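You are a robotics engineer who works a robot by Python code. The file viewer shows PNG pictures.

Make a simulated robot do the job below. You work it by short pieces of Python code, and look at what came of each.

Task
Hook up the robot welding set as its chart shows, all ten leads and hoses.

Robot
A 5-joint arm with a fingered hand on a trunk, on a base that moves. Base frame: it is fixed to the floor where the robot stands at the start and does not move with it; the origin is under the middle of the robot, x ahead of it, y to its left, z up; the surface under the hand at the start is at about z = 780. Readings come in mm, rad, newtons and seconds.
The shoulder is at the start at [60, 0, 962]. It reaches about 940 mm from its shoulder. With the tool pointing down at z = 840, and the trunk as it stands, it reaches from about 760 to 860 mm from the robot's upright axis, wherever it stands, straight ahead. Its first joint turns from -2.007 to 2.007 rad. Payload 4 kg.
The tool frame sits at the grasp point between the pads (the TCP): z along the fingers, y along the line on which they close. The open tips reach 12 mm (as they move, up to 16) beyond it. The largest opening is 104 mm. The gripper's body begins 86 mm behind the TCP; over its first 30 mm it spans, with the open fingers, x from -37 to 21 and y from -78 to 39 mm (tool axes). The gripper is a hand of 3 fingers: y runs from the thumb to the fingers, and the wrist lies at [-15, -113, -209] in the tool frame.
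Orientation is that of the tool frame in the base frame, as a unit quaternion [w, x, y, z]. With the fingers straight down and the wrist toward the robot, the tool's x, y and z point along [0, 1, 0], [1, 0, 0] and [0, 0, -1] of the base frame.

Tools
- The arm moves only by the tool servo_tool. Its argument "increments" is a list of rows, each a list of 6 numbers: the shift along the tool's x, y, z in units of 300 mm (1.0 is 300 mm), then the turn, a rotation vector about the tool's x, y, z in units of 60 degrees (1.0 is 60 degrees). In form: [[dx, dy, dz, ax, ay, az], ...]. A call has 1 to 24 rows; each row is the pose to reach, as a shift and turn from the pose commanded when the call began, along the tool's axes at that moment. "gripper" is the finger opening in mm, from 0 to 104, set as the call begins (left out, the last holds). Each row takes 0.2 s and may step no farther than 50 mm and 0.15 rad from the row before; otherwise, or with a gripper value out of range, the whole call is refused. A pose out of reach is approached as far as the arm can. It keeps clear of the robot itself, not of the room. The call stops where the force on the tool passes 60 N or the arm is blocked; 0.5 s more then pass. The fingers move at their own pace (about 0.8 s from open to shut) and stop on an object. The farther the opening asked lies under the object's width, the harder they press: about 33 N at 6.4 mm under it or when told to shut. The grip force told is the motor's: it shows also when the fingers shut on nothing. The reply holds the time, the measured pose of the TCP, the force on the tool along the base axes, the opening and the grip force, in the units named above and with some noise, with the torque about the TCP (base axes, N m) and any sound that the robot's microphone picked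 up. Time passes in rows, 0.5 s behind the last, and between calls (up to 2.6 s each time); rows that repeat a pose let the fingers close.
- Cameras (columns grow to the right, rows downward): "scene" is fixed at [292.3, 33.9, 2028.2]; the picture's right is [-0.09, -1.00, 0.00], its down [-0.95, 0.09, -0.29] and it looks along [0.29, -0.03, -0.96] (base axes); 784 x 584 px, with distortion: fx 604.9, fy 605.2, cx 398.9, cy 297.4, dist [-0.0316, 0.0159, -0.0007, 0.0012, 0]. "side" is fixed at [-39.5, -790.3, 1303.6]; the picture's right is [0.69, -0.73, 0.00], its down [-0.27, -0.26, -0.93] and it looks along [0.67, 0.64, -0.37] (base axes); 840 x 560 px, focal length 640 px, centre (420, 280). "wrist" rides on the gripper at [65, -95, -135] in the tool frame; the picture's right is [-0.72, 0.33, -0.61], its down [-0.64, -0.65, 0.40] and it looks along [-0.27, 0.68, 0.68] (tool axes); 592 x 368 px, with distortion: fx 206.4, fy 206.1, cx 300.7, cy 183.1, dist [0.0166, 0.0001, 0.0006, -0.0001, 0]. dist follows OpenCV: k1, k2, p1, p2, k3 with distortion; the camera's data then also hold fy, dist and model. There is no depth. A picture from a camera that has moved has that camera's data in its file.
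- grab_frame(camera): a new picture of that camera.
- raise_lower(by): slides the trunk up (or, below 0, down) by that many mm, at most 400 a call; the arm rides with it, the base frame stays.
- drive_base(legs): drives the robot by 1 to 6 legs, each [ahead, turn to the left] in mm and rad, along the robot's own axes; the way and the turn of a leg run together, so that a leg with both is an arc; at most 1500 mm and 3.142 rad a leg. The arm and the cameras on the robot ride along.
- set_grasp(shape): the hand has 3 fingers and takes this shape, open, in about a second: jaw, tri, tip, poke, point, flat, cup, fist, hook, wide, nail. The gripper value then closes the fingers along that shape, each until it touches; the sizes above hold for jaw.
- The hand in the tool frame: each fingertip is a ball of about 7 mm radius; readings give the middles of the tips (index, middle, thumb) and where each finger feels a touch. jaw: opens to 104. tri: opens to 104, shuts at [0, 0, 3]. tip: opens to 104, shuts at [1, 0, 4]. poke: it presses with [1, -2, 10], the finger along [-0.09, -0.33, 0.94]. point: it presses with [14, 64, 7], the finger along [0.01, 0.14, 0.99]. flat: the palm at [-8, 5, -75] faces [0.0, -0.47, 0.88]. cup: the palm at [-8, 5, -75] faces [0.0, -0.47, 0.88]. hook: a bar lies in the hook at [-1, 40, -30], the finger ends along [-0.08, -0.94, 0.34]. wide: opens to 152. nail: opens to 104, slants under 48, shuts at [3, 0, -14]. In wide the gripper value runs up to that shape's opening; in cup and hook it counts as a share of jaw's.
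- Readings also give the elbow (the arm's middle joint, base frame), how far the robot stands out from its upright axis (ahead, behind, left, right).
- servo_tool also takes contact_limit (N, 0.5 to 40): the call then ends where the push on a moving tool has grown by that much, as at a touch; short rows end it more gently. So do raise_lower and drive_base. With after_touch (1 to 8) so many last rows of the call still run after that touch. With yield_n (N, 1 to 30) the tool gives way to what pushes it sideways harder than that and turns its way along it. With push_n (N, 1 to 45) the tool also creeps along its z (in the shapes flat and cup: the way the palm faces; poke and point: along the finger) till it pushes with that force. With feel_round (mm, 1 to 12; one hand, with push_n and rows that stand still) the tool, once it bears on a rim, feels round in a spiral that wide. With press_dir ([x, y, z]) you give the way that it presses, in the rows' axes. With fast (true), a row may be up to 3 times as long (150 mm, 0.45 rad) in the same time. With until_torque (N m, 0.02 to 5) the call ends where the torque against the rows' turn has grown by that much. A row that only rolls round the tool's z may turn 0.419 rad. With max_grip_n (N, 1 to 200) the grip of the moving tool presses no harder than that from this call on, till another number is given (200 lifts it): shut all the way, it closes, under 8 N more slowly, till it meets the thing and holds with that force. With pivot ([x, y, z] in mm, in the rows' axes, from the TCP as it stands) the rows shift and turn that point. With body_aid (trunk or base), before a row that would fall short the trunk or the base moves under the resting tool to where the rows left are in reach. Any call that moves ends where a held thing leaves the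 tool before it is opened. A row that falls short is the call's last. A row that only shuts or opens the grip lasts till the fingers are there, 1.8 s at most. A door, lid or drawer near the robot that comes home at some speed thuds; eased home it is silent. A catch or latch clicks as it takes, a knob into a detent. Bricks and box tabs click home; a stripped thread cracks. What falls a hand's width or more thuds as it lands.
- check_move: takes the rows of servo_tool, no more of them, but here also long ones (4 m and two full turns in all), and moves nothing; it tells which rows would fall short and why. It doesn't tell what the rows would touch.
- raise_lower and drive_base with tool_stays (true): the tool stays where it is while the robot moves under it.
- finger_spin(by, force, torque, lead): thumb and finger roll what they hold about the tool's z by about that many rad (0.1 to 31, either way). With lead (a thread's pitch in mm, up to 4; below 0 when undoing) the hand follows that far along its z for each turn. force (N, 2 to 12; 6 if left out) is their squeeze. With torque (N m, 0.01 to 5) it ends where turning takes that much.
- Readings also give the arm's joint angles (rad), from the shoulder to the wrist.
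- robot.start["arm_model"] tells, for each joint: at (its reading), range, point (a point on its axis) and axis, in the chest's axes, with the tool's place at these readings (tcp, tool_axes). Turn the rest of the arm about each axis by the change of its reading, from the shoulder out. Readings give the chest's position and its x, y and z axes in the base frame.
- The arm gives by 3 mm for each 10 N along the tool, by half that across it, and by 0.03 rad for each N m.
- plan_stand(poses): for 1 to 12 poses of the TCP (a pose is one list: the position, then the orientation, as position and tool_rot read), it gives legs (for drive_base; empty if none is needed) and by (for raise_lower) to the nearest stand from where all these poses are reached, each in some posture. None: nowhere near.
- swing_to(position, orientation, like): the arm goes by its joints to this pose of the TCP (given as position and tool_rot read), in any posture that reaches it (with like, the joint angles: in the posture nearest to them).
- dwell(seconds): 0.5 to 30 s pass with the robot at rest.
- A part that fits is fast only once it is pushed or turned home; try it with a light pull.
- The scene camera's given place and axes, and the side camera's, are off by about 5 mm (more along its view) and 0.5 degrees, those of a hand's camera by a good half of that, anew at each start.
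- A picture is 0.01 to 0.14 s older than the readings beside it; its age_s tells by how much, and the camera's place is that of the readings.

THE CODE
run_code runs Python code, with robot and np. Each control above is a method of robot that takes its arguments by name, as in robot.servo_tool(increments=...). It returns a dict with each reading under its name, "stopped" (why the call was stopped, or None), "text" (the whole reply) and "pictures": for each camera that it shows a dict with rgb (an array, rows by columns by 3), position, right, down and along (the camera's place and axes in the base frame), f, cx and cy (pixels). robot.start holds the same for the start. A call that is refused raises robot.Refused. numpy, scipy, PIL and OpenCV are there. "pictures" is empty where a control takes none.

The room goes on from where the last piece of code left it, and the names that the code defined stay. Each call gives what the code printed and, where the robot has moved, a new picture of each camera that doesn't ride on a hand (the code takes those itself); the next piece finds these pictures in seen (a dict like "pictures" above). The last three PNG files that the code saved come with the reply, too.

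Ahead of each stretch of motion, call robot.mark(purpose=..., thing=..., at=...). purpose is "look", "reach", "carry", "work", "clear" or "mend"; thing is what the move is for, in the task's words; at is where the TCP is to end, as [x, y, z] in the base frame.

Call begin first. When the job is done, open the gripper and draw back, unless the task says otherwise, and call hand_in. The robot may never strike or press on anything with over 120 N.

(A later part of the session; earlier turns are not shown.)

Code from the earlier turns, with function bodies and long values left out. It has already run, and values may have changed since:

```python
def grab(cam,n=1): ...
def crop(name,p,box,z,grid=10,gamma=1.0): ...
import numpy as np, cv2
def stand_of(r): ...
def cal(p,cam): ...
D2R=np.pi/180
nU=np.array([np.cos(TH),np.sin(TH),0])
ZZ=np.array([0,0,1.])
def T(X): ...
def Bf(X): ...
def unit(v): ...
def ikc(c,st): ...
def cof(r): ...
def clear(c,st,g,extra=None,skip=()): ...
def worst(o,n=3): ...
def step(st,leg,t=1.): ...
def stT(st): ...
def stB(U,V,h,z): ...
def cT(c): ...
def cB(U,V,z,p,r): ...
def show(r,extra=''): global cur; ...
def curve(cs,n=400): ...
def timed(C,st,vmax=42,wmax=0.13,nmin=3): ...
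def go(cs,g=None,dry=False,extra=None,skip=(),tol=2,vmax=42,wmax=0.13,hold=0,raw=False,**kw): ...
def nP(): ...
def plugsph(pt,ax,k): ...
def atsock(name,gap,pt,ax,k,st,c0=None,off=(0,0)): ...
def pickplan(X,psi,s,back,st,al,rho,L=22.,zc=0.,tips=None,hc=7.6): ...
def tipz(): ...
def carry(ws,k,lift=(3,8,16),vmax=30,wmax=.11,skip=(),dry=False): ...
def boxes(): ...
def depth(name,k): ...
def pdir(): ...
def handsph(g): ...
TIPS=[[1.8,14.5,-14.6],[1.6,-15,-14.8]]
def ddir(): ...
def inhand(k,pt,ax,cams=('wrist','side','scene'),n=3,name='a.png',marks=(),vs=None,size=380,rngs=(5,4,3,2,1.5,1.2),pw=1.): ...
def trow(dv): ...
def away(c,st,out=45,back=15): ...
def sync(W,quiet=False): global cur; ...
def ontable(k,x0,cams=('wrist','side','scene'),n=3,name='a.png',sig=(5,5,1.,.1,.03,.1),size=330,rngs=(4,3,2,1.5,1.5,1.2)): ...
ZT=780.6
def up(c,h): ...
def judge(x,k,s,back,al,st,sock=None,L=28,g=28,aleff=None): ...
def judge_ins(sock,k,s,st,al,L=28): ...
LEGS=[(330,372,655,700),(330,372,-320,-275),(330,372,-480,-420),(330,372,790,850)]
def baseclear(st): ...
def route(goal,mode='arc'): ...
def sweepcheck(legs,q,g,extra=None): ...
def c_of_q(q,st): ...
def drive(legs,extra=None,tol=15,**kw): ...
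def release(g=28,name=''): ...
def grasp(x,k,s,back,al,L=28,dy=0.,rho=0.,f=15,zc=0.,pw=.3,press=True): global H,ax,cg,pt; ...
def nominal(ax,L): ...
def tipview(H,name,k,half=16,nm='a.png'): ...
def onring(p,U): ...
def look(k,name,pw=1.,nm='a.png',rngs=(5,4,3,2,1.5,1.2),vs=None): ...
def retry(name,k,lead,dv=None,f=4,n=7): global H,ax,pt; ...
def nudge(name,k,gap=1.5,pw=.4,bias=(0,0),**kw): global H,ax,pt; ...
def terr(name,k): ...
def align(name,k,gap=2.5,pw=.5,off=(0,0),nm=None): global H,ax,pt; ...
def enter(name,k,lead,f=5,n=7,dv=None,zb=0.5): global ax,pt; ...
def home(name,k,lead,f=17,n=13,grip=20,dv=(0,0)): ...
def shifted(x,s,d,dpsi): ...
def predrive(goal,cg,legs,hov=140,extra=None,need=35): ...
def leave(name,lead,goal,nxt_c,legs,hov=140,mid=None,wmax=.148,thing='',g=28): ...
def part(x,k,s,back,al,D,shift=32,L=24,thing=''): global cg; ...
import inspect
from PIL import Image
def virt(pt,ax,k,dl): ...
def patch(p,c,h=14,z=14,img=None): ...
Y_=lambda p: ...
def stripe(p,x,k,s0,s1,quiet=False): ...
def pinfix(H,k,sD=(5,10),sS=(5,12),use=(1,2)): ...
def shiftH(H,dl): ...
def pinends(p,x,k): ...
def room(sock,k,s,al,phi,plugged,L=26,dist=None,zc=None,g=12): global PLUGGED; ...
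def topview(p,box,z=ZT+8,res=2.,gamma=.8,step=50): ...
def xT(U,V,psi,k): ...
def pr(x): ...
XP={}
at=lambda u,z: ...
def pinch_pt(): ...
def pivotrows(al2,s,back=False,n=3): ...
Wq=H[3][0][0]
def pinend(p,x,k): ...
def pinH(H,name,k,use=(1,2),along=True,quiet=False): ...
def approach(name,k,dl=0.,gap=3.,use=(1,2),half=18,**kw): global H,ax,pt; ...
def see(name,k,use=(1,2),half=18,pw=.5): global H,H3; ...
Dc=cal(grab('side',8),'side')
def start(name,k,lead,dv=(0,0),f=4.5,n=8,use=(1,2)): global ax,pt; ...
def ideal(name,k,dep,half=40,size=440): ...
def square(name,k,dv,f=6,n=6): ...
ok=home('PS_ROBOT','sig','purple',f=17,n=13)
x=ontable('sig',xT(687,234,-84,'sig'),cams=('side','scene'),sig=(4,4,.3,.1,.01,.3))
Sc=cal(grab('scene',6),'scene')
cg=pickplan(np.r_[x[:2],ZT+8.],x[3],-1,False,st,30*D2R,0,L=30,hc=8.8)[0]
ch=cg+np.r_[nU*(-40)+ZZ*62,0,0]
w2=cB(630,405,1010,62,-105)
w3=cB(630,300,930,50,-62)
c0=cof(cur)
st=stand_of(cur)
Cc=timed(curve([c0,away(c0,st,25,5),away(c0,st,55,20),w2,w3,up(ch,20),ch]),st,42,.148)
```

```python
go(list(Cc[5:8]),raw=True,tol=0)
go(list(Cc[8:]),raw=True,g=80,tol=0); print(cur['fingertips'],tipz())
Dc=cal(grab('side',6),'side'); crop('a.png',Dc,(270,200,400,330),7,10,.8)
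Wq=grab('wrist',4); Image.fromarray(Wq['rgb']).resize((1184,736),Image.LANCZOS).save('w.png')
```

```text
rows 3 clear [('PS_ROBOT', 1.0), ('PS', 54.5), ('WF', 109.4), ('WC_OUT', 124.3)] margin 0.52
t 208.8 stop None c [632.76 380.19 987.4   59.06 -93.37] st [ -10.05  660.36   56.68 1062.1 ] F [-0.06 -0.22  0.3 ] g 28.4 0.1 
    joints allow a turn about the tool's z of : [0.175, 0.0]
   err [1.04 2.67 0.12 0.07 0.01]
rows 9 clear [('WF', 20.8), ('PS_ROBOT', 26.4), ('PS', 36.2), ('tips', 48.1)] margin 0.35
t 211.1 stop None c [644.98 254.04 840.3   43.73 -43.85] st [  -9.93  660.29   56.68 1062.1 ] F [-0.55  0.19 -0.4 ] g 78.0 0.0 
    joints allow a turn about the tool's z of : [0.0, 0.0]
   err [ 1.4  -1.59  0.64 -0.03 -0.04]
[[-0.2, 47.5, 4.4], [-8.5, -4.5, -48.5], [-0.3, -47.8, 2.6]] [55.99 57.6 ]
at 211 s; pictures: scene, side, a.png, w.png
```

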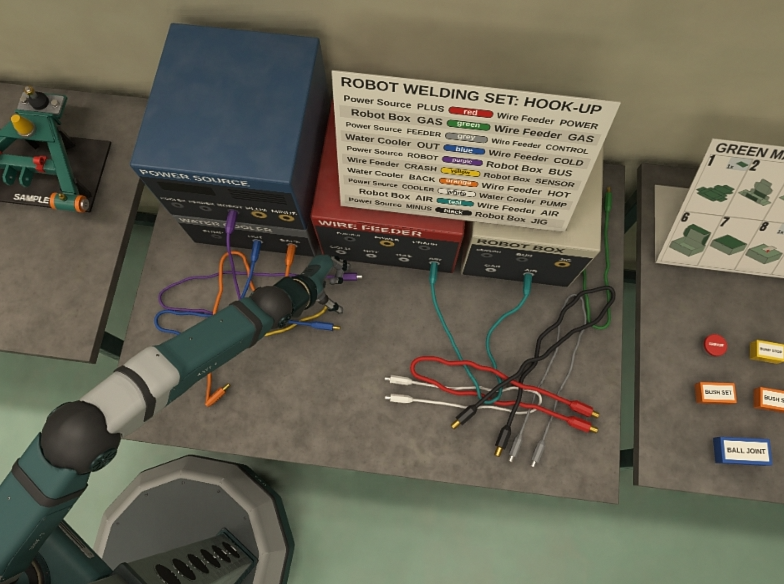

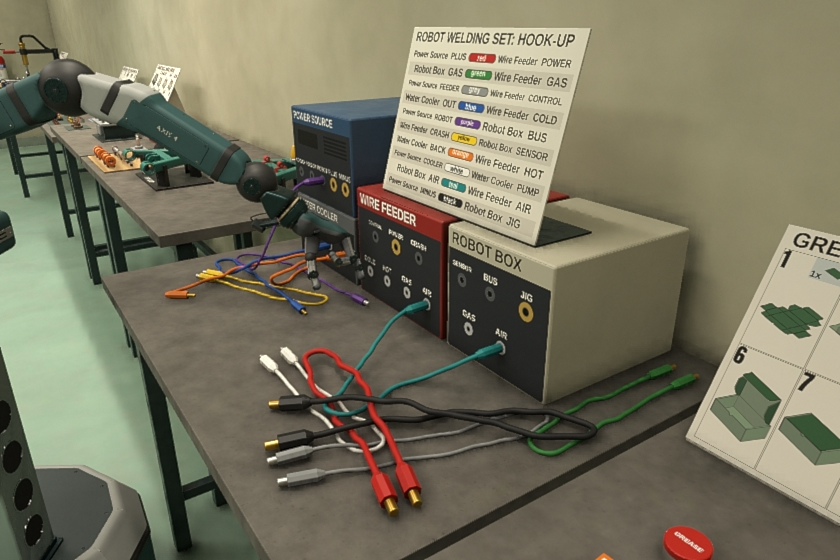

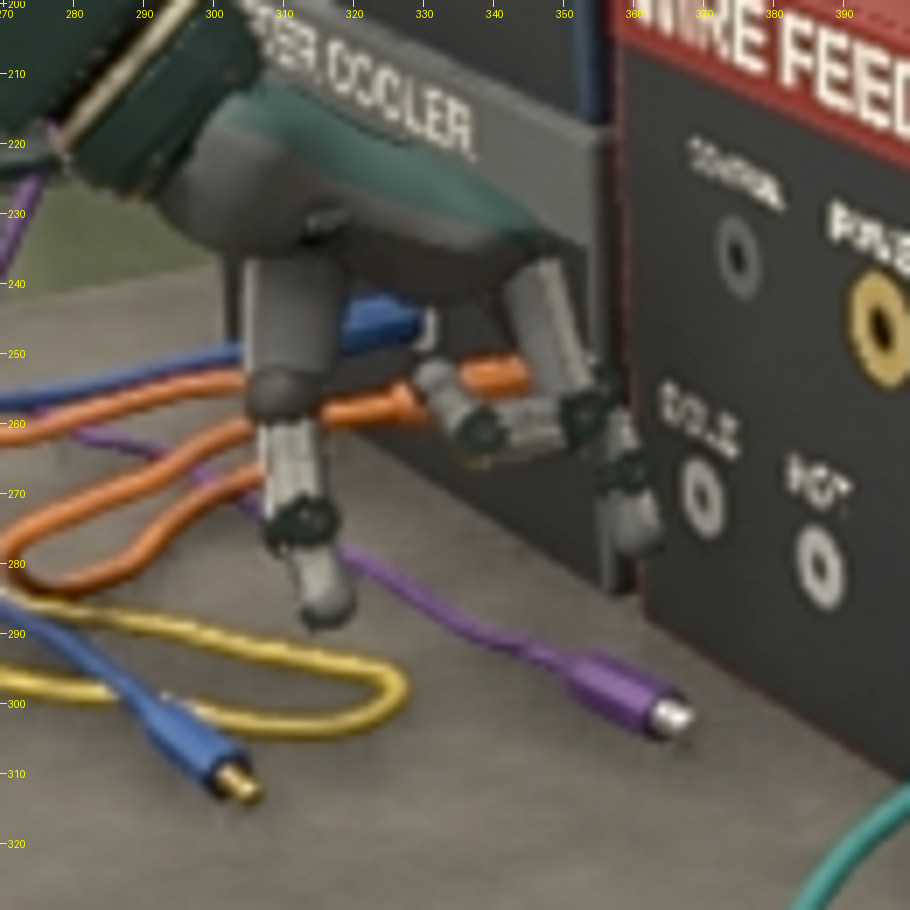

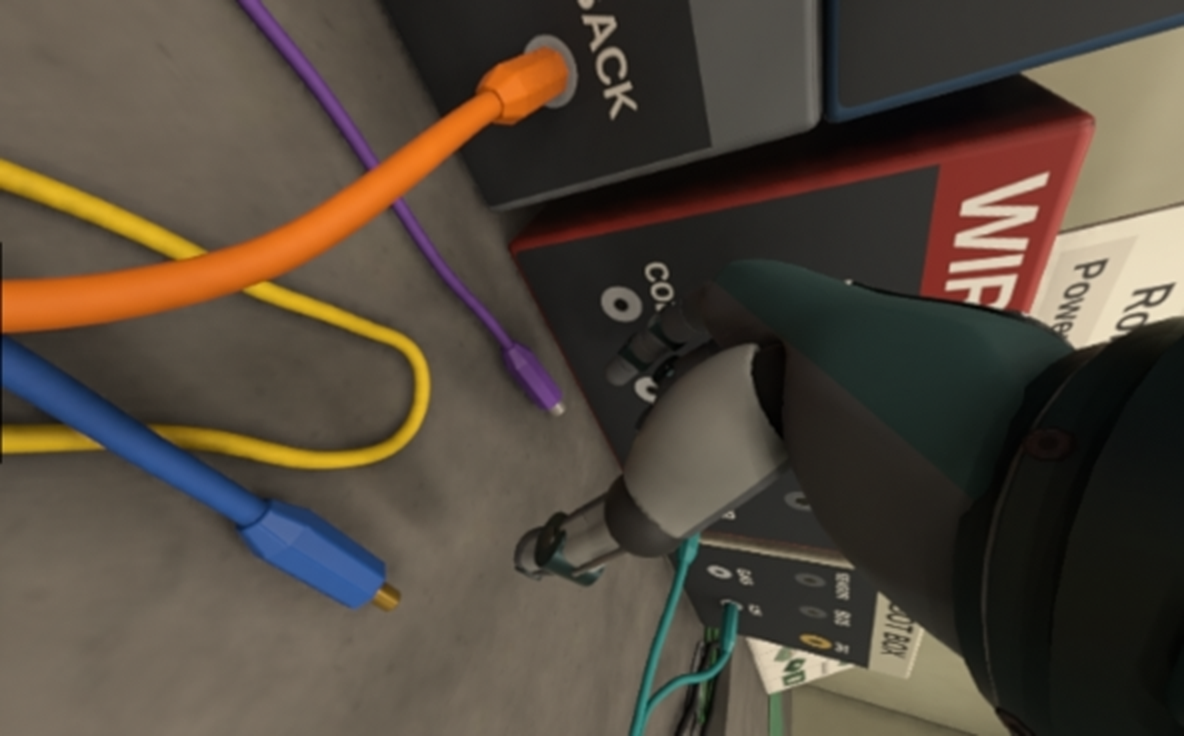

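```python
def tipcfg(X,c,st,i=0,tips=None):
    """config with the orientation of c that puts fingertip i at X"""
    t=np.array((tips or cur['fingertips'])[i]); c=c.copy()
    for _ in range(5): c[:3]=X-ikc(c,st)[1]@t
    return c
x=ontable('sig',x,name=None,sig=(3,3,.3,.1,.01,.3)); print(pr(x))
st=stand_of(cur); c0=cof(cur); Vc=T(x[:3])[1]+32
tp=lambda U,z:tipcfg(Bf([U,Vc,ZT+z]),c0,st)
cs=[tp(700,48),tp(704,32),tp(704.5,18),tp(704.5,11),tp(701,9.5),tp(693,9.5),tp(682,9.5),tp(670,9.5),tp(662,9.5),tp(664,9.5),tp(675,10),tp(684,10.5)]
robot.mark(purpose='work',thing='purple plug away from the panel',at=cs[8][:3].tolist())
go(cs,raw=True,g=80,tol=0); print(tipz())
Sc=cal(grab('scene',6),'scene'); topview(Sc,(540,740,150,400),res=3).save('b.png')
x=ontable('sig',xT(642,238,-100,'sig'),sig=(10,8,.5,.25,.01,.3),rngs=(7,5,3,2,1.5,1.2)); print(pr(x))
```

```text
fit face [687.66 235.69 788.78] az -82.5 el -0.3 roll -5 n [90, 40, 40] med 0.37 sd [0.16 0.22 0.19] [0.35 0.33] 
  sync [ 0.01  0.31 -0.26]
[687.7 235.7 788.8 -82.5  -0.3  -5. ]
rows 12 clear [('tips', 2.2), ('WF', 7.5), ('table', 8.9), ('PS', 25.9)] margin 0.35
t 213.9 stop None c [636.6  271.17 795.1   43.51 -43.76] st [  -9.93  660.29   56.68 1062.1 ] F [-0.06 -0.22 -0.5 ] g 78.1 0.0 
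    joints allow a turn about the tool's z of : [0.0, 0.0]
   err [ 0.04  0.25  0.18 -0.42  0.04]
[11.   12.19]
  fit face [640.29 235.5  789.01] az -99.7 el 0.5 roll -24 n [66, 33, 56] med 0.48 sd [0.26 0.2  0.25] [0.54 0.48] 
  sync [-1.05 -0.84 -1.06]
[640.3 235.5 789.  -99.7   0.5 -23.7]
at 214 s; pictures: scene, side, b.png, a.png
```

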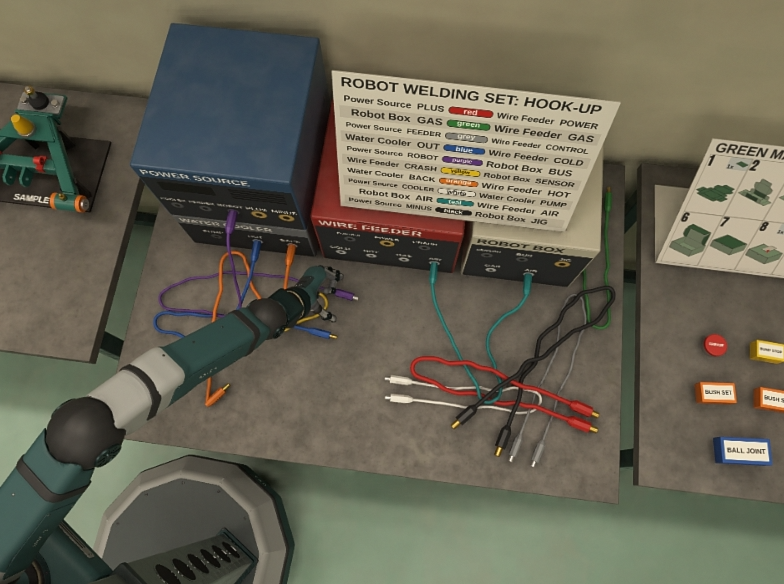

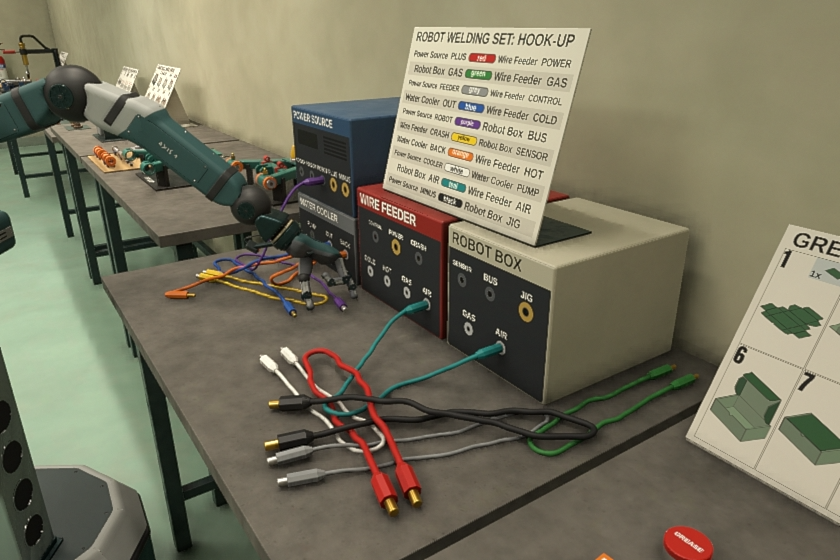

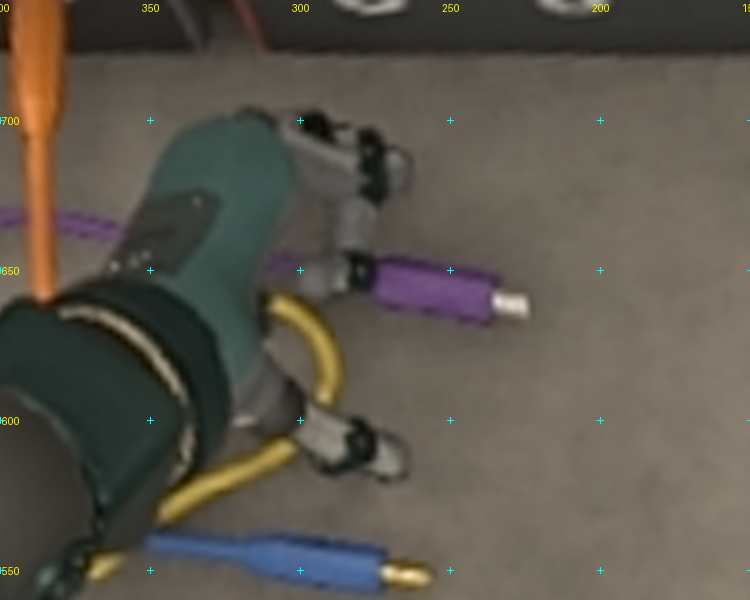

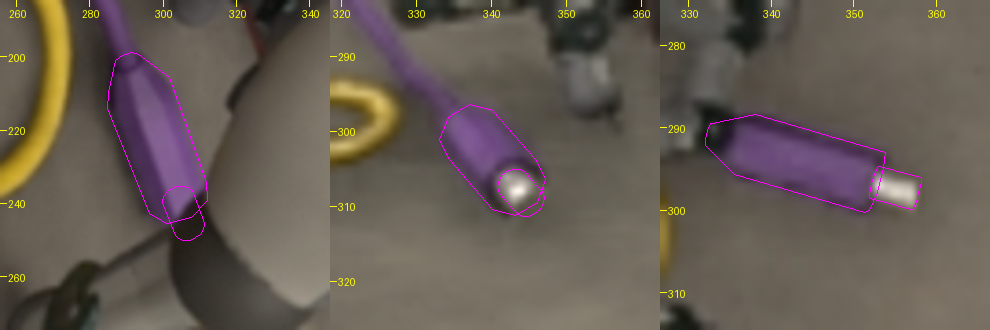

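```python
st=stand_of(cur); c0=cof(cur); x[4]=0
cg=pickplan(np.r_[x[:2],ZT+8.],x[3],-1,False,st,28*D2R,0,L=27,hc=8.8)[0]; print(cT(c0),cT(cg))
robot.mark(purpose='reach',thing='second purple plug',at=cg[:3].tolist())
c1=up(cg,17)
go([c0*.6+c1*.4+np.r_[0,0,1,0,0],c1+np.r_[0,0,1,0,0],c1],raw=True,g=28,tol=0); print(cur['fingertips'],tipz())
x=ontable('sig',x,sig=(3,3,.5,.1,.01,.3),name=None); print(pr(x)); x[4]=0
ok=grasp(x,'sig',-1,False,28,L=27,dy=0,f=18); print(ok)
```

```text
[635.55 270.33 794.04  43.62 -43.73] [644.59 253.71 777.35  44.84 -41.46]
rows 3 clear [('tips', 18.8), ('table', 19.6), ('WF', 23.5), ('PS', 42.0)] margin 0.35
t 215.0 stop None c [644.14 253.66 795.1   44.92 -41.69] st [  -9.93  660.29   56.68 1062.1 ] F [-0.47 -0.2  -0.5 ] g 36.6 0.0 
    joints allow a turn about the tool's z of : [0.0, 0.0]
   err [-0.45 -0.05  0.75  0.08 -0.23]
[[1.8, 22.9, -13.4], [-9.1, -4.4, -46.8], [0.9, -24.7, -14.8]] [25.41 27.2 ]
  fit face [640.55 236.22 787.7 ] az -100.4 el 1.5 roll -28 n [88, 34, 51] med 0.50 sd [0.29 0.2  0.29] [0.64 0.62] 
  sync [ 0.48 -0.3  -1.25]
[ 640.6  236.2  787.7 -100.4    1.5  -28.2]
mis 7.0
rows 4 clear [('tips', 4.3), ('table', 5.1), ('WF', 19.9), ('PS', 41.2)] margin 0.35
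t 216.3 stop None c [646.   254.98 782.4   44.82 -41.64] st [ -10.03  660.27   56.68 1062.1 ] F [-0.98  0.3   0.3 ] g 27.8 0.1 
    joints allow a turn about the tool's z of : [0.0, 0.0]
   err [ 0.82  0.61  2.55 -0.03 -0.18]
t 217.4 stop None c [646.44 254.87 777.2   44.82 -41.64] st [ -10.05  660.36   56.68 1062.1 ] F [ 0.73 -0.05  1.7 ] g 27.9 0.1 
    mean force : [-0.21, -0.12, 0.07]
    touch : [[5.6, 15.4, -6.8], None, None]
    joints allow a turn about the tool's z of : [0.0, 0.0]
tips at [ 7.66 10.  ]
t 218.9 stop None c [646.23 255.34 777.1   44.91 -41.48] st [ -10.15  660.34   56.68 1062.1 ] F [-0.93  0.52  1.9 ] g 11.3 12.4 
    mean force : [0.25, -0.44, 2.42]
    touch : [[1.6, 8.1, -11.3], None, [0.6, -9.2, -11.7]]
    joints allow a turn about the tool's z of : [0.0, 0.0]
[[3.6, 12.5, -13.7], [-8.9, -3.8, -52.0], [3.4, -14.5, -15.6]] [6.89 8.7 ]
  fit face [639.58 240.45 792.66] az -105.7 el 11.3 roll 5 n [50, 24, 29] med 0.74 sd [0.31 0.32 0.37] [0.91 0.92] 
  in hand [-21.21  -5.83  -7.02] [-0.937, -0.211, 0.277] offset y,out [0.75 0.25] L 26.3
True
at 219 s; pictures: scene, side, a.png
```

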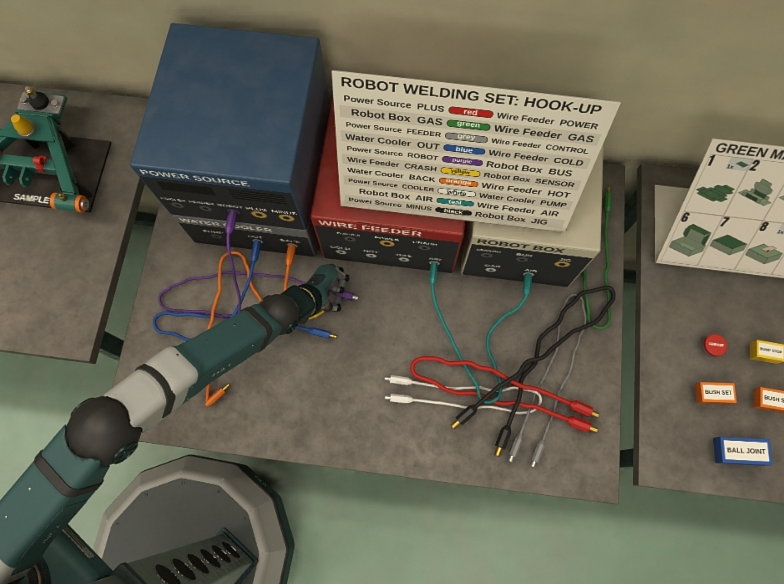

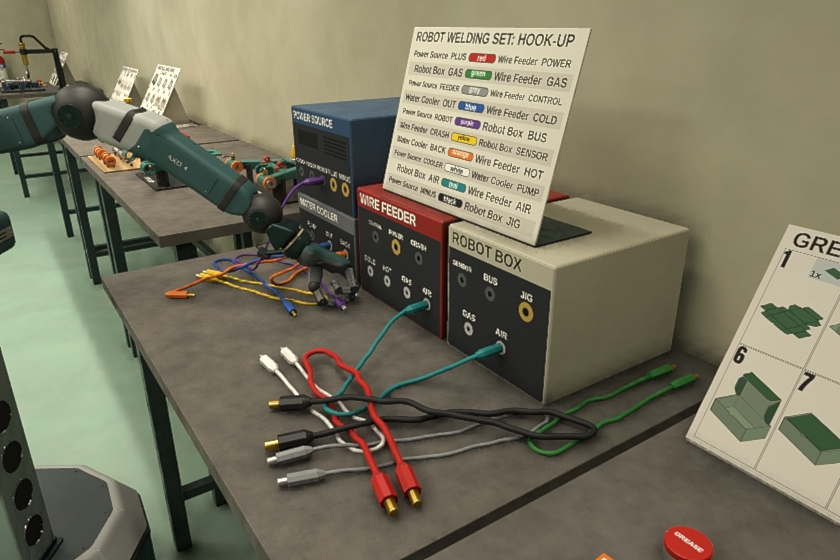

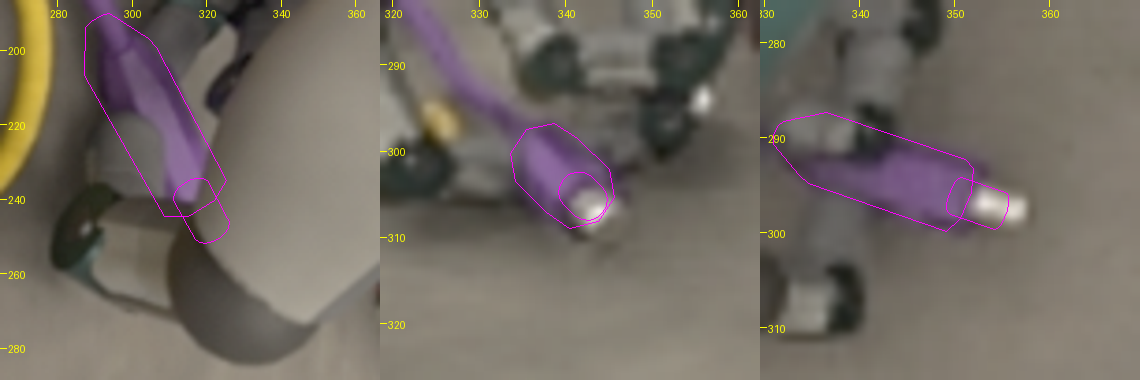

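```python
pc=pinch_pt(); ax=unit([-.89,-.12,.44]); pt=pc+28.5*ax
st=stand_of(cur); c0=cof(cur)
c1=cB(590,392,915,45,-42); q1=ikc(c1,st)[0]; print(np.degrees(q1),worst(clear(c1,st,12,plugsph(pt,ax,'sig'))[0],4))
stA=stB(-10,660,88,1062); print(np.degrees(ikc(c1,stA)[0]))
stG=stB(-28,130,88,1062); cp=atsock('RB_BUS',14,pt,ax,'sig',stG); print(cT(cp),np.degrees(ikc(cp,stG)[0]),ikc(cp,stG)[2])
carry([cB(628,290,860,45,-42),c1],'sig',dry=True)
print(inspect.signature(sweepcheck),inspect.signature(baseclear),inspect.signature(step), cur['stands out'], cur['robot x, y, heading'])
```

```text
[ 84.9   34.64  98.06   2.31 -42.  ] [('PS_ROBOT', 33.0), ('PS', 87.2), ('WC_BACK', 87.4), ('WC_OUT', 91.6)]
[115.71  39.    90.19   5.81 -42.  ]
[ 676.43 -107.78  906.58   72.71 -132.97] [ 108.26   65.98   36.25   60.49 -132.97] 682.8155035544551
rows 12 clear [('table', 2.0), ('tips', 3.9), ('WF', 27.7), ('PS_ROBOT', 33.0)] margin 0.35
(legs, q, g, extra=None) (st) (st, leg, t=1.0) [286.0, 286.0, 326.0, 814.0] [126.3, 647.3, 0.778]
at 219 s; pictures: none, as the robot has not moved
```

```python
c1=cB(575,235,895,46,-42)
stA=stB(-10,660,-81,1062); print(np.degrees(ikc(c1,stA)[0]),ikc(c1,stA)[2])
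stG=step(stA,[430,0]); print(stT(stG),baseclear(stG)); cp=atsock('RB_BUS',-11.8,pt,ax,'sig',stG); print(cT(cp),np.degrees(ikc(cp,stG)[0]),ikc(cp,stG)[2])
sweepcheck([[430,0]],ikc(c1,stA)[0],12) if False else None
robot.mark(purpose='carry',thing='purple plug to Robot Box BUS',at=cp[:3].tolist())
carry([c1],'sig')
show(robot.drive_base(legs=[[0,(-81-56.68)*D2R]],tool_stays=True)); print(cur['text'][:300], np.degrees(cur['joint angles']))
```

```text
[-49.61  41.18  89.6    5.22 -42.  ] 545.1760627994854
[  57.27  235.29  -81.   1062.  ] 500.5362150311177
[ 702.23 -107.93  906.61   72.61 -133.86] [ -59.88   48.81   68.62   45.19 -133.86] 615.4214039963067
rows 10 clear [('table', 2.0), ('tips', 3.9), ('WF', 27.7), ('PS', 39.7)] margin 0.27
t 221.3 stop None c [573.49 234.01 892.9   45.74 -42.1 ] st [  -9.93  660.29   56.68 1062.1 ] F [-0.11  1.   -0.5 ] g 10.2 7.8 
    touch : [[3.1, 7.3, -13.0], None, [2.1, -8.9, -13.9]]
    joints allow a turn about the tool's z of : [0.0, 0.0]
   err [-1.51 -0.99 -2.1  -0.26 -0.1 ]
t 229.0 stop None c [566.76 226.74 893.8   45.81 -41.28] st [  -9.85  660.41    6.83 1062.1 ] F [-0.38  0.33  0.4 ] g 10.4 8.1 
    touch : [[2.2, 5.4, -11.8], None, [1.7, -9.6, -13.7]]
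    cut short : leg 1
t: 229.0
position: [601.7, 102.9, 893.8]
tool_rot: [0.131, 0.794, 0.561, -0.196]
ft_force: [-0.3, 0.4, 0.4]
wrist_torque: [-0.01, 0.01, 0.0]
gripper_width: 10.4
finger_force: 8.1
shape: nail
fingertips: [[3.9, 10.7, -14.1], [-9.8, -1.5, -58.5], [3.5, -15.3, -15.7]]
touch: [[2.2, 5.4, -11.8], -, [1.7 [ 46.41  41.08   0.    90.01   0.     4.7  -41.2 ]
at 229 s; pictures: scene, side
```

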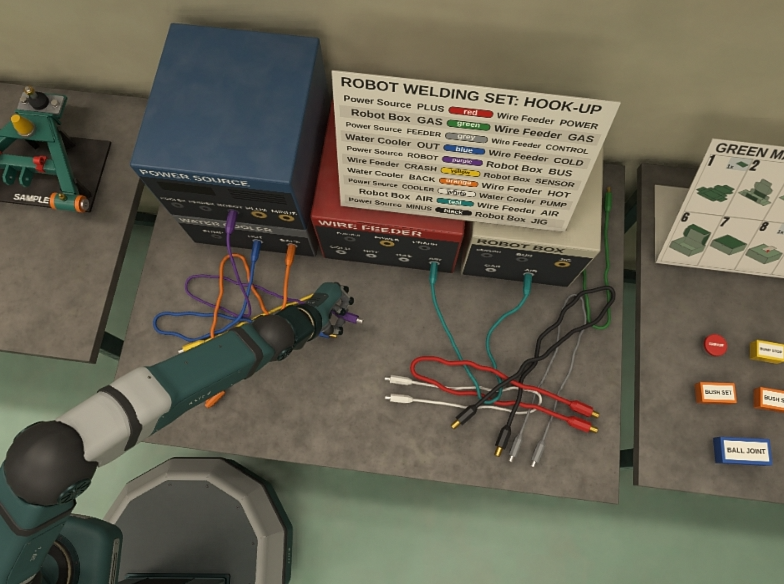

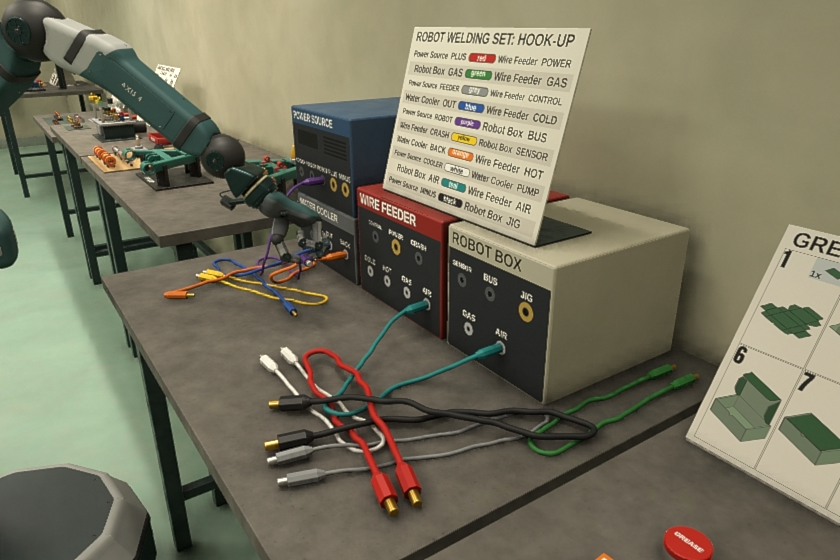

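```python
for i_ in range(3):
    h_=stT(stand_of(cur))[2]
    if h_<-78: break
    show(robot.drive_base(legs=[[0,(-81-h_)*D2R]],tool_stays=True))
    if cur['stopped']: break
```

```text
t 231.8 stop None c [568.03 224.15 894.1   46.02 -40.46] st [  -9.87  660.5    -6.18 1062.1 ] F [ 0.65 -0.17 -0.7 ] g 10.4 8.5 
    touch : [[2.1, 6.3, -11.5], None, [1.6, -9.0, -14.1]]
    cut short : leg 1
t 234.5 stop None c [565.14 223.33 893.9   46.18 -39.98] st [  -9.85  660.41  -17.41 1062.1 ] F [-0.01 -0.41 -0.2 ] g 10.5 9.2 
    touch : [[2.9, 7.1, -13.4], None, [3.7, -9.0, -15.3]]
    cut short : leg 1
t 236.9 stop None c [564.2  220.57 894.3   46.09 -39.49] st [  -9.87  660.5   -27.03 1062.1 ] F [-0.01 -0.41 -0.6 ] g 10.4 8.4 
    touch : [[3.0, 6.7, -12.9], None, [3.2, -9.5, -14.5]]
    cut short : leg 1
at 237 s; pictures: scene, side
```

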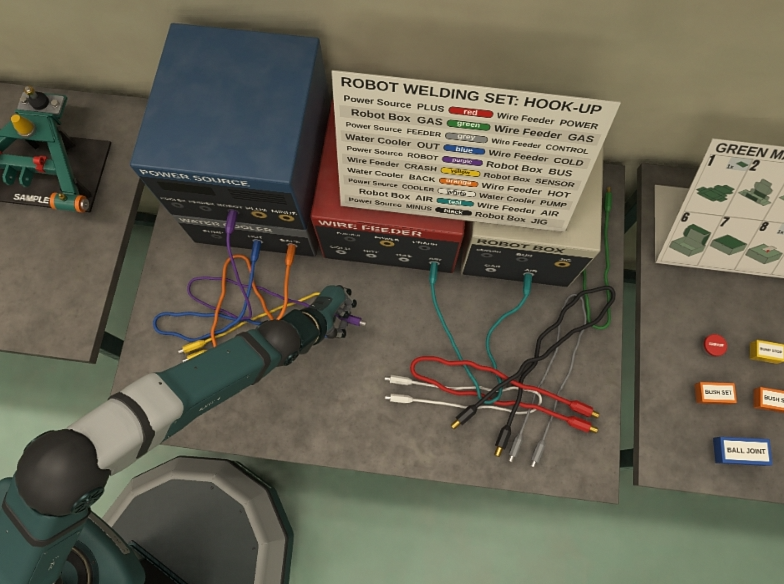

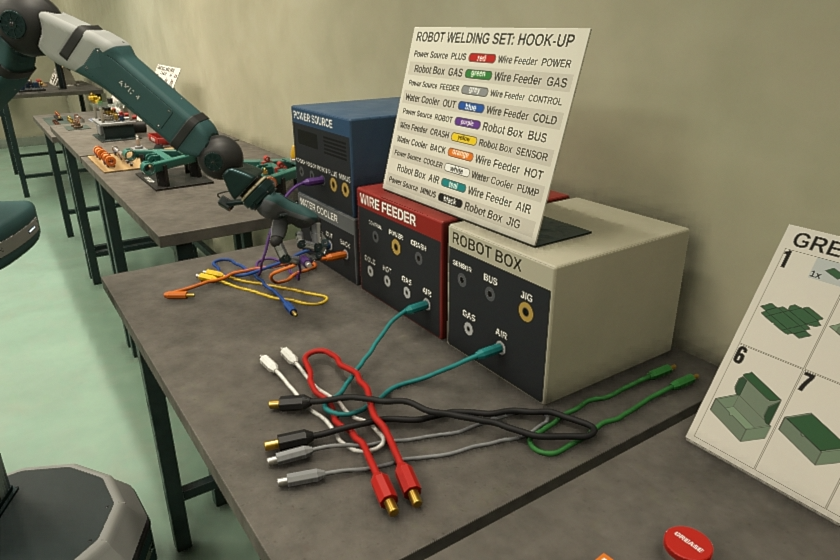

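```python
st=stand_of(cur); c1=cB(550,235,900,90,-75); stA=stB(-10,660,-81,1062)
for s_ in (st,stA):
    q_,R_,re_=ikc(c1,s_)[:3]; print(np.degrees(q_),re_,T(R_@ax),worst(clear(c1,s_,12,plugsph(pt,ax,'sig'))[0],3))
if ikc(c1,stA)[2]<690:
    go([c1],extra=plugsph(pt,ax,'sig'),vmax=30,wmax=.13)
    show(robot.drive_base(legs=[[0,(-81-stT(stand_of(cur))[2])*D2R]],tool_stays=True))
```

```text
[  8.47  61.19  44.11  74.7  -75.  ] 671.2794497549902 [ 0.29 -0.92 -0.28] [('WF', 86.8), ('PS', 102.1), ('table', 108.9)]
[-50.02  67.66  31.75  80.59 -75.  ] 687.9731534495671 [ 0.36 -0.89 -0.28] [('WF', 89.4), ('PS', 102.2), ('table', 108.9)]
rows 10 clear [('WF', 86.8), ('PS', 102.1), ('table', 109.4), ('tips', 116.3)] margin 0.21
t 239.3 stop None c [548.67 235.75 899.2   89.97 -74.88] st [  -9.75  660.43  -27.03 1062.1 ] F [-0.06 -0.22 -0.4 ] g 10.2 7.7 
    touch : [[3.4, 6.9, -13.7], None, [2.3, -9.0, -15.2]]
    joints allow a turn about the tool's z of : [0.0, 0.0]
   err [-1.33  0.75 -0.8  -0.03  0.12]
t 247.5 stop None c [561.26 253.38 899.3   89.8  -70.75] st [  -9.68  660.55  -79.34 1062.1 ] F [ 0.17 -0.78 -0.5 ] g 10.2 7.7 
    touch : [[3.9, 6.9, -13.8], None, [3.5, -9.1, -14.7]]
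at 247 s; pictures: scene, side
```

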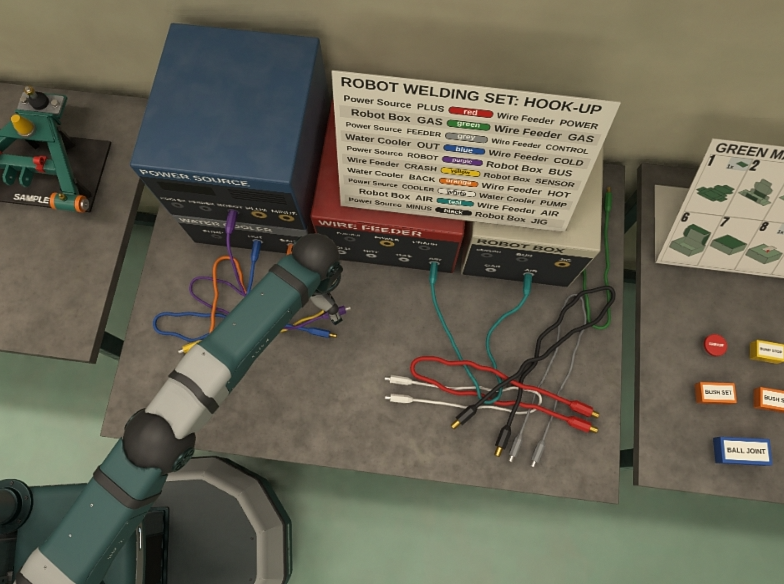

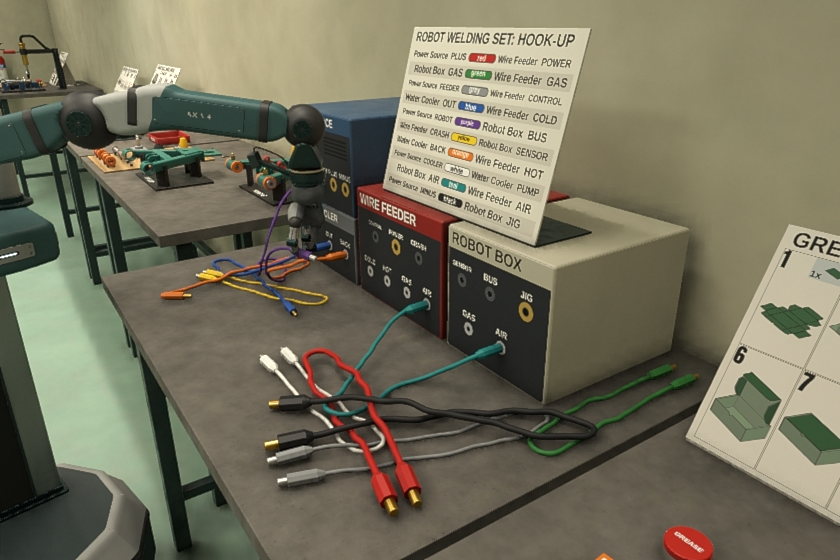

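```python
drive([[280,0]],extra=plugsph(pt,ax,'sig')); print(cur['fingertips'])
Sc=cal(grab('scene',6),'scene'); topview(Sc,(330,740,-150,720),res=1.6).save('b.png')
```

```text
drive [[280, 0]] -> [  42.1   385.38  -79.34 1062.1 ] legs clear 333 maxU 42 [('RB', 25.0), ('WF', 27.8), ('WF_AIR', 51.3)] tcp [[613.0, -22.0, 899.0]]
Traceback (most recent call last):
  File "code123", line 1, in <module>
    drive([[280,0]],extra=plugsph(pt,ax,'sig')); print(cur['fingertips'])
    ~~~~~^^^^^^^^^^^^^^^^^^^^^^^^^^^^^^^^^^^^^^
AssertionError: unsafe drive
at 247 s; pictures: none, as the robot has not moved
```

```python
q_=ikc(cof(cur),stand_of(cur))[0]; print(LEGS, cur['stands out'], boxes if not callable(boxes) else '')
for legs_ in ([[80,-6*D2R],[200,3*D2R]],[[80,-7*D2R],[200,6*D2R]],[[80,-7*D2R],[200,6*D2R],[90,-1*D2R]]):
    sweepcheck(legs_,q_,12,plugsph(pt,ax,'sig'))
```

```text
[(330, 372, 655, 700), (330, 372, -320, -275), (330, 372, -480, -420), (330, 372, 790, 850)] [557.0, 286.0, 578.0, 326.0] 
drive [[80.0, -0.1], [200.0, 0.05]] -> [  22.42  382.47  -82.34 1062.1 ] legs clear 335 maxU 22 [('RB', 65.1), ('WF', 76.0), ('WF_AIR', 81.6)] tcp [[526.0, 117.0, 899.0], [571.0, -54.0, 899.0]]
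drive [[80.0, -0.12], [200.0, 0.1]] -> [  23.45  382.66  -80.34 1062.1 ] legs clear 335 maxU 23 [('RB', 50.3), ('WF', 56.3), ('WF_AIR', 77.8)] tcp [[517.0, 107.0, 899.0], [587.0, -34.0, 899.0]]
drive [[80.0, -0.12], [200.0, 0.1], [90.0, -0.02]] -> [  37.77  293.81  -81.34 1062.1 ] legs clear 335 maxU 38 [('RB', 42.8), ('RB_AIR', 53.8), ('WF', 56.3)] tcp [[517.0, 107.0, 899.0], [587.0, -34.0, 899.0], [594.0, -133.0, 899.0]]
at 247 s; pictures: none, as the robot has not moved
```

```python
legs_=[[20,-9*D2R],[260,9*D2R]]
print(sweepcheck(legs_,q_,12,plugsph(pt,ax,'sig')))
drive(legs_,extra=plugsph(pt,ax,'sig')); print(cur['fingertips'])
Sc=cal(grab('scene',6),'scene'); topview(Sc,(330,740,-150,720),res=1.6).save('b.png')
```

```text
drive [[20.0, -0.16], [260.0, 0.16]] -> [  20.32  382.45  -79.34 1062.1 ] legs clear 338 maxU 20 [('RB', 46.8), ('WF', 49.4), ('WF_AIR', 75.2)] tcp [[493.0, 149.0, 899.0], [591.0, -25.0, 899.0]]
(np.float64(46.77042441288131), np.float64(337.8314018713331), np.float64(20.317043552157376))
drive [[20.0, -0.16], [260.0, 0.16]] -> [  20.32  382.45  -79.34 1062.1 ] legs clear 338 maxU 20 [('RB', 46.8), ('WF', 49.4), ('WF_AIR', 75.2)] tcp [[493.0, 149.0, 899.0], [591.0, -25.0, 899.0]]
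Traceback (most recent call last):
  File "code125", line 3, in <module>
    drive(legs_,extra=plugsph(pt,ax,'sig')); print(cur['fingertips'])
    ~~~~~^^^^^^^^^^^^^^^^^^^^^^^^^^^^^^^^^^
AssertionError: unsafe drive
at 247 s; pictures: none, as the robot has not moved
```

```python
legs_=[[10,-10*D2R],[270,10*D2R]]
drive(legs_,extra=plugsph(pt,ax,'sig')); print(cur['fingertips'])
Sc=cal(grab('scene',6),'scene'); topview(Sc,(330,740,-150,720),res=1.6).save('b.png')
```

```text
drive [[10.0, -0.17], [270.0, 0.17]] -> [  17.88  382.26  -79.34 1062.1 ] legs clear 339 maxU 18 [('RB', 49.2), ('WF', 51.8), ('WF_AIR', 78.0)] tcp [[483.0, 150.0, 899.0], [589.0, -25.0, 899.0]]
t 250.3 stop None c [586.96 -28.7  899.1   90.06 -70.63] st [  16.42  382.34  -79.69 1062.  ] F [0.06 0.22 1.3 ] g 10.2 8.2 
    touch : [[3.9, 6.8, -14.2], None, [3.3, -9.4, -15.1]]
[[2.6, 11.2, -14.2], [-9.8, -1.5, -58.5], [3.3, -13.4, -14.6]]
at 251 s; pictures: scene, side, b.png
```

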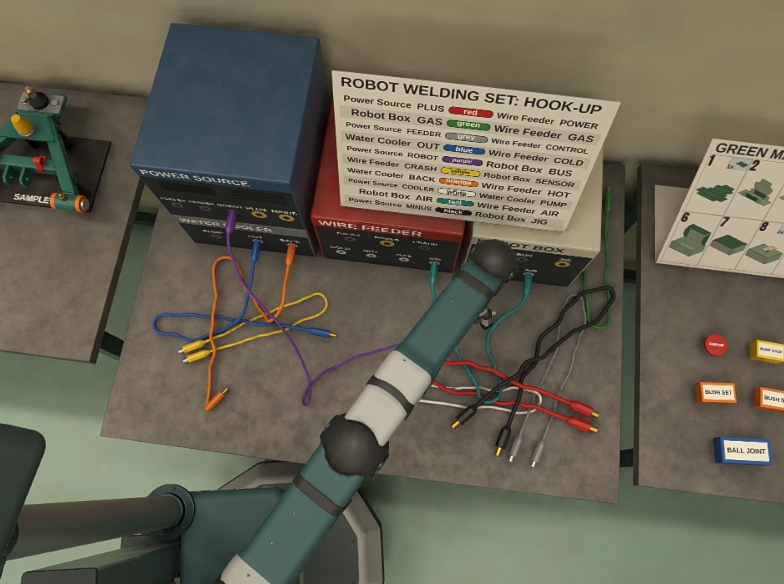

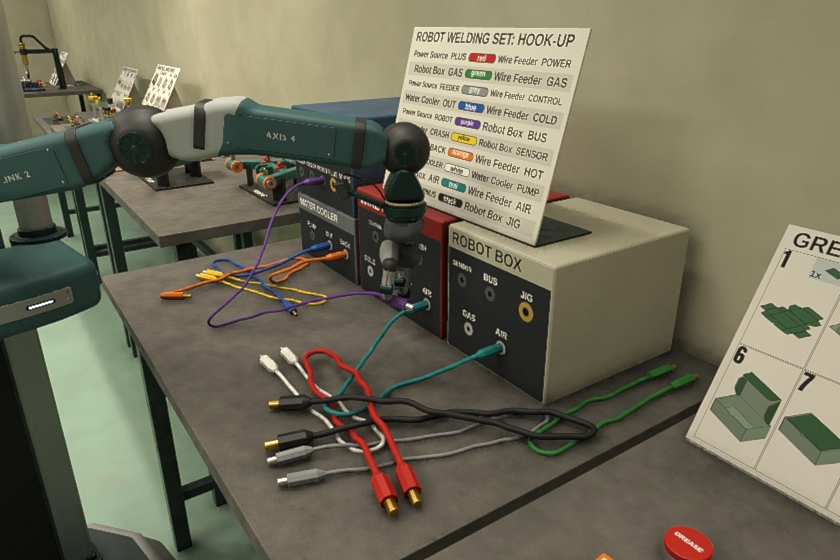

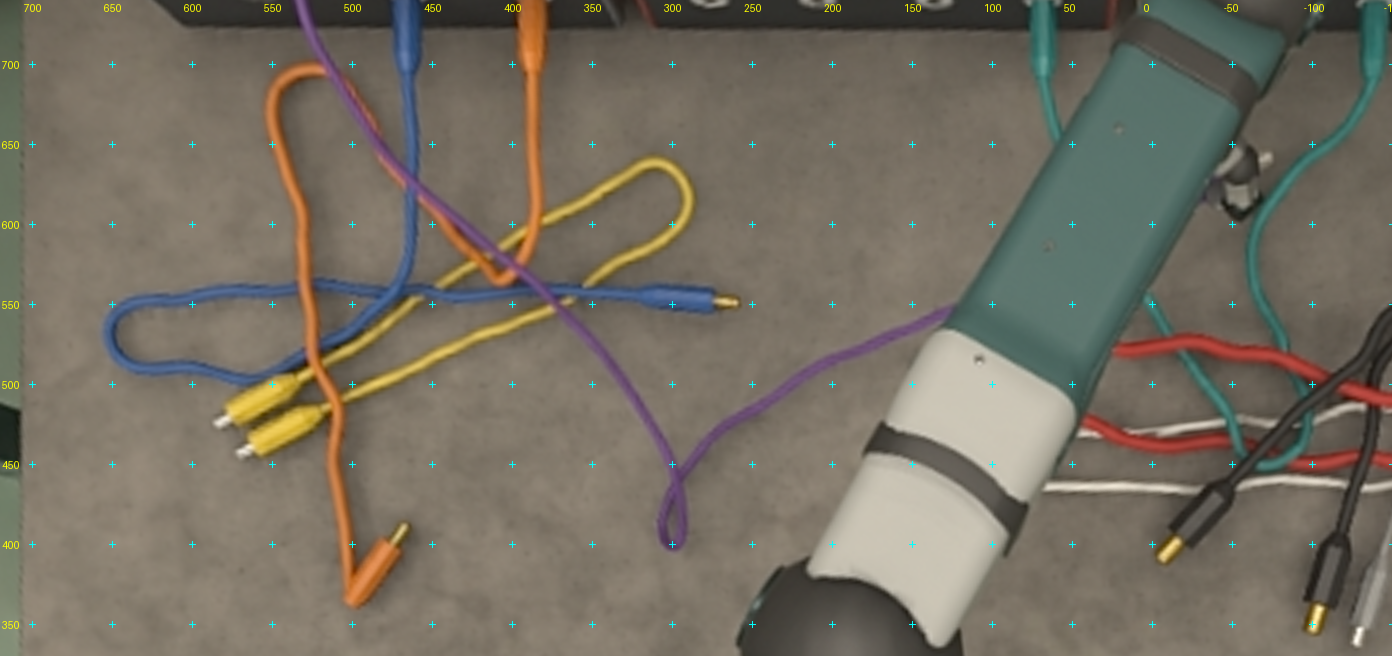

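```python
drive([[135,0]],extra=plugsph(pt,ax,'sig'))
H=inhand('sig',pt,ax,pw=.7,name='b.png'); sync(H[3][0][0],True)
st=stand_of(cur)
for a_ in (ax,H[1]):
    ci=atsock('RB_BUS',-11.8,pc+28.5*a_,a_,'sig',st); print(cT(ci),ikc(ci,st)[2],worst(clear(ci,st,12,skip=('RB_BUS',))[0],3))
```

```text
drive [[135, 0]] -> [  40.59  249.52  -79.69 1062.  ] legs clear 416 maxU 41 [('RB', 26.4), ('RB_AIR', 48.0), ('WF', 54.4)] tcp [[611.0, -162.0, 899.0]]
t 252.1 stop None c [ 610.8  -163.29  898.5    90.06  -70.71] st [  42.39  247.38  -79.4  1062.8 ] F [ 0.54  0.83 -1.1 ] g 10.2 8.3 
    touch : [[4.1, 7.2, -13.7], None, [3.0, -8.7, -15.6]]
  fit face [ 627.85 -181.06  906.52] az -62.7 el -10.7 roll -37 n [54, 66, 0] med 0.59 sd [0.25 0.2  0.21] [0.44 0.62] 
  in hand [-24.35  -3.93  -6.46] [-0.954, -0.075, 0.29] offset y,out [-0.71 -0.33] L 28.6
[ 702.23 -107.96  906.64   72.55 -134.45] 631.8130336105228 [('RB', 13.8), ('WF', 53.6), ('chart', 57.6)]
[ 700.3  -108.49  905.39   78.44 -125.59] 659.4216470505988 [('RB', 9.2), ('chart', 42.6), ('WF', 47.5)]
at 252 s; pictures: scene, side, b.png
```

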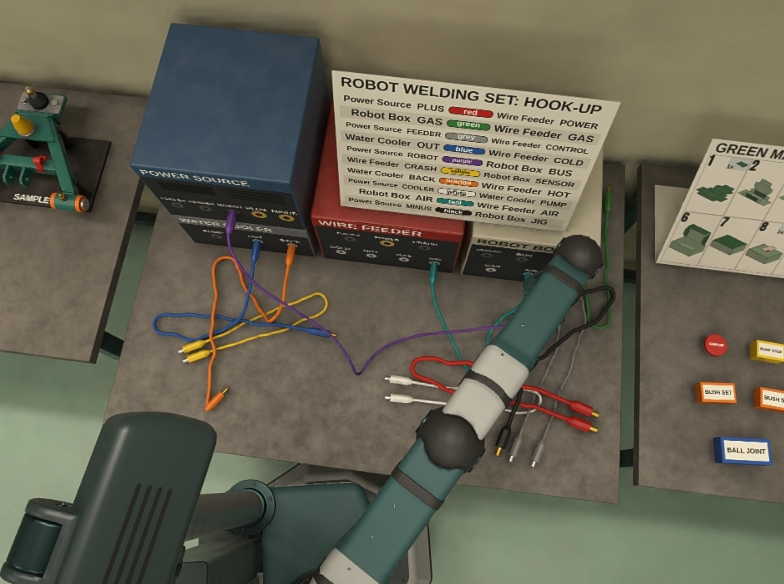

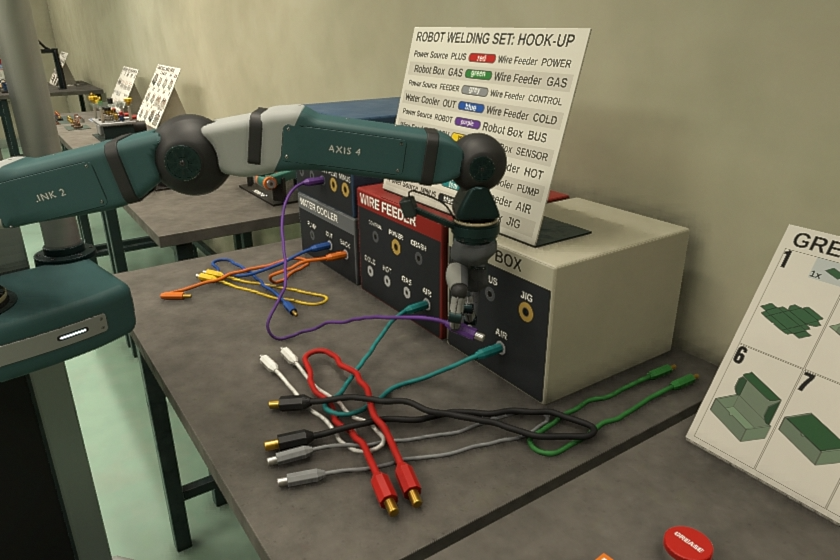

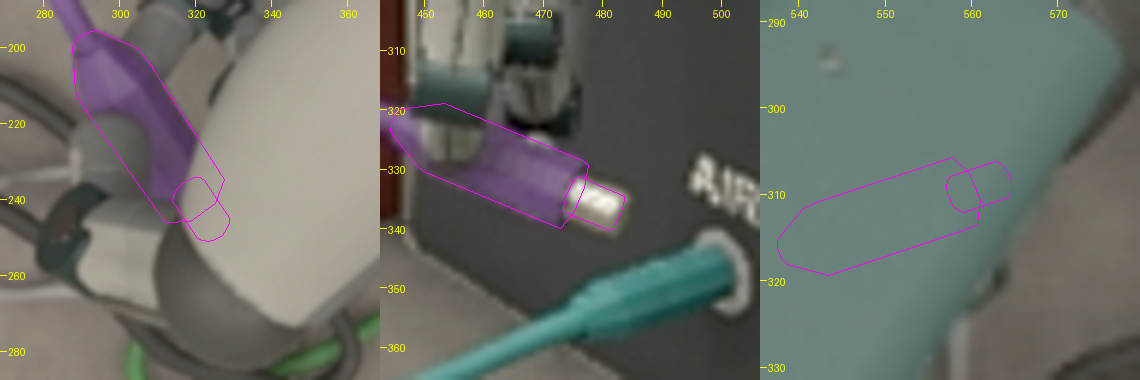

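```python
pt,ax=H[0],H[1]; st=stand_of(cur); c0=cof(cur)
cp=atsock('RB_BUS',7,pt,ax,'sig',st)
go([cB(635,-125,912,82,-105),cp+np.r_[-nP()*12+ZZ*3,0,0],cp],extra=plugsph(pt,ax,'sig'),vmax=16,wmax=.12,tol=0,skip=('RB_BUS',))
H=look('sig','RB_BUS',pw=.5,nm='b.png'); sync(H[3][0][0],True); H2=pinH(H,'RB_BUS','sig',use=(1,),along=False); tipview(H2,'RB_BUS','sig',half=20)
```

```text
rows 12 clear [('RB', 7.2), ('RB_AIR', 48.6), ('WF', 58.1), ('chart', 62.0)] margin 0.07
t 255.0 stop None c [ 681.22 -106.78  905.7    78.52 -125.84] st [  42.27  248.38  -79.4  1062.1 ] F [ 0.26 -0.25 -0.2 ] g 10.1 7.9 
    touch : [[1.4, 6.4, -13.1], None, [2.2, -8.9, -14.9]]
    joints allow a turn about the tool's z of : [0.0, 0.0]
   err [0.38 1.28 1.   0.13 0.33]
  rings ['RB_JIG'] shift [-0.31 -0.04 -0.26] [ 0.02 -0.01  0.01] res 0.02
  fit face [703.33 -99.62 916.28] az -0.6 el -0.2 roll -40 n [59, 36, 0] med 0.57 sd [0.19 0.38 0.55] [0.63 0.95] 
  in hand [-25.25  -4.25  -6.17] [-0.953, -0.073, 0.294] offset y,out [-0.46 -0.65] L 28.6
  tip-socket [-6.19  1.05  0.3 ] ang [-0.34 -0.24]
  stripe [ 0.04  0.18 -0.17 -0.19  0.13] th -61
  pin shift [0. 0. 0.]
  pin total shift [-0.01 -0.33 -0.59]
  tip-socket [-6.2   0.73 -0.29] ang [-0.34 -0.24]
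at 255 s; pictures: scene, side, b.png, a.png
```

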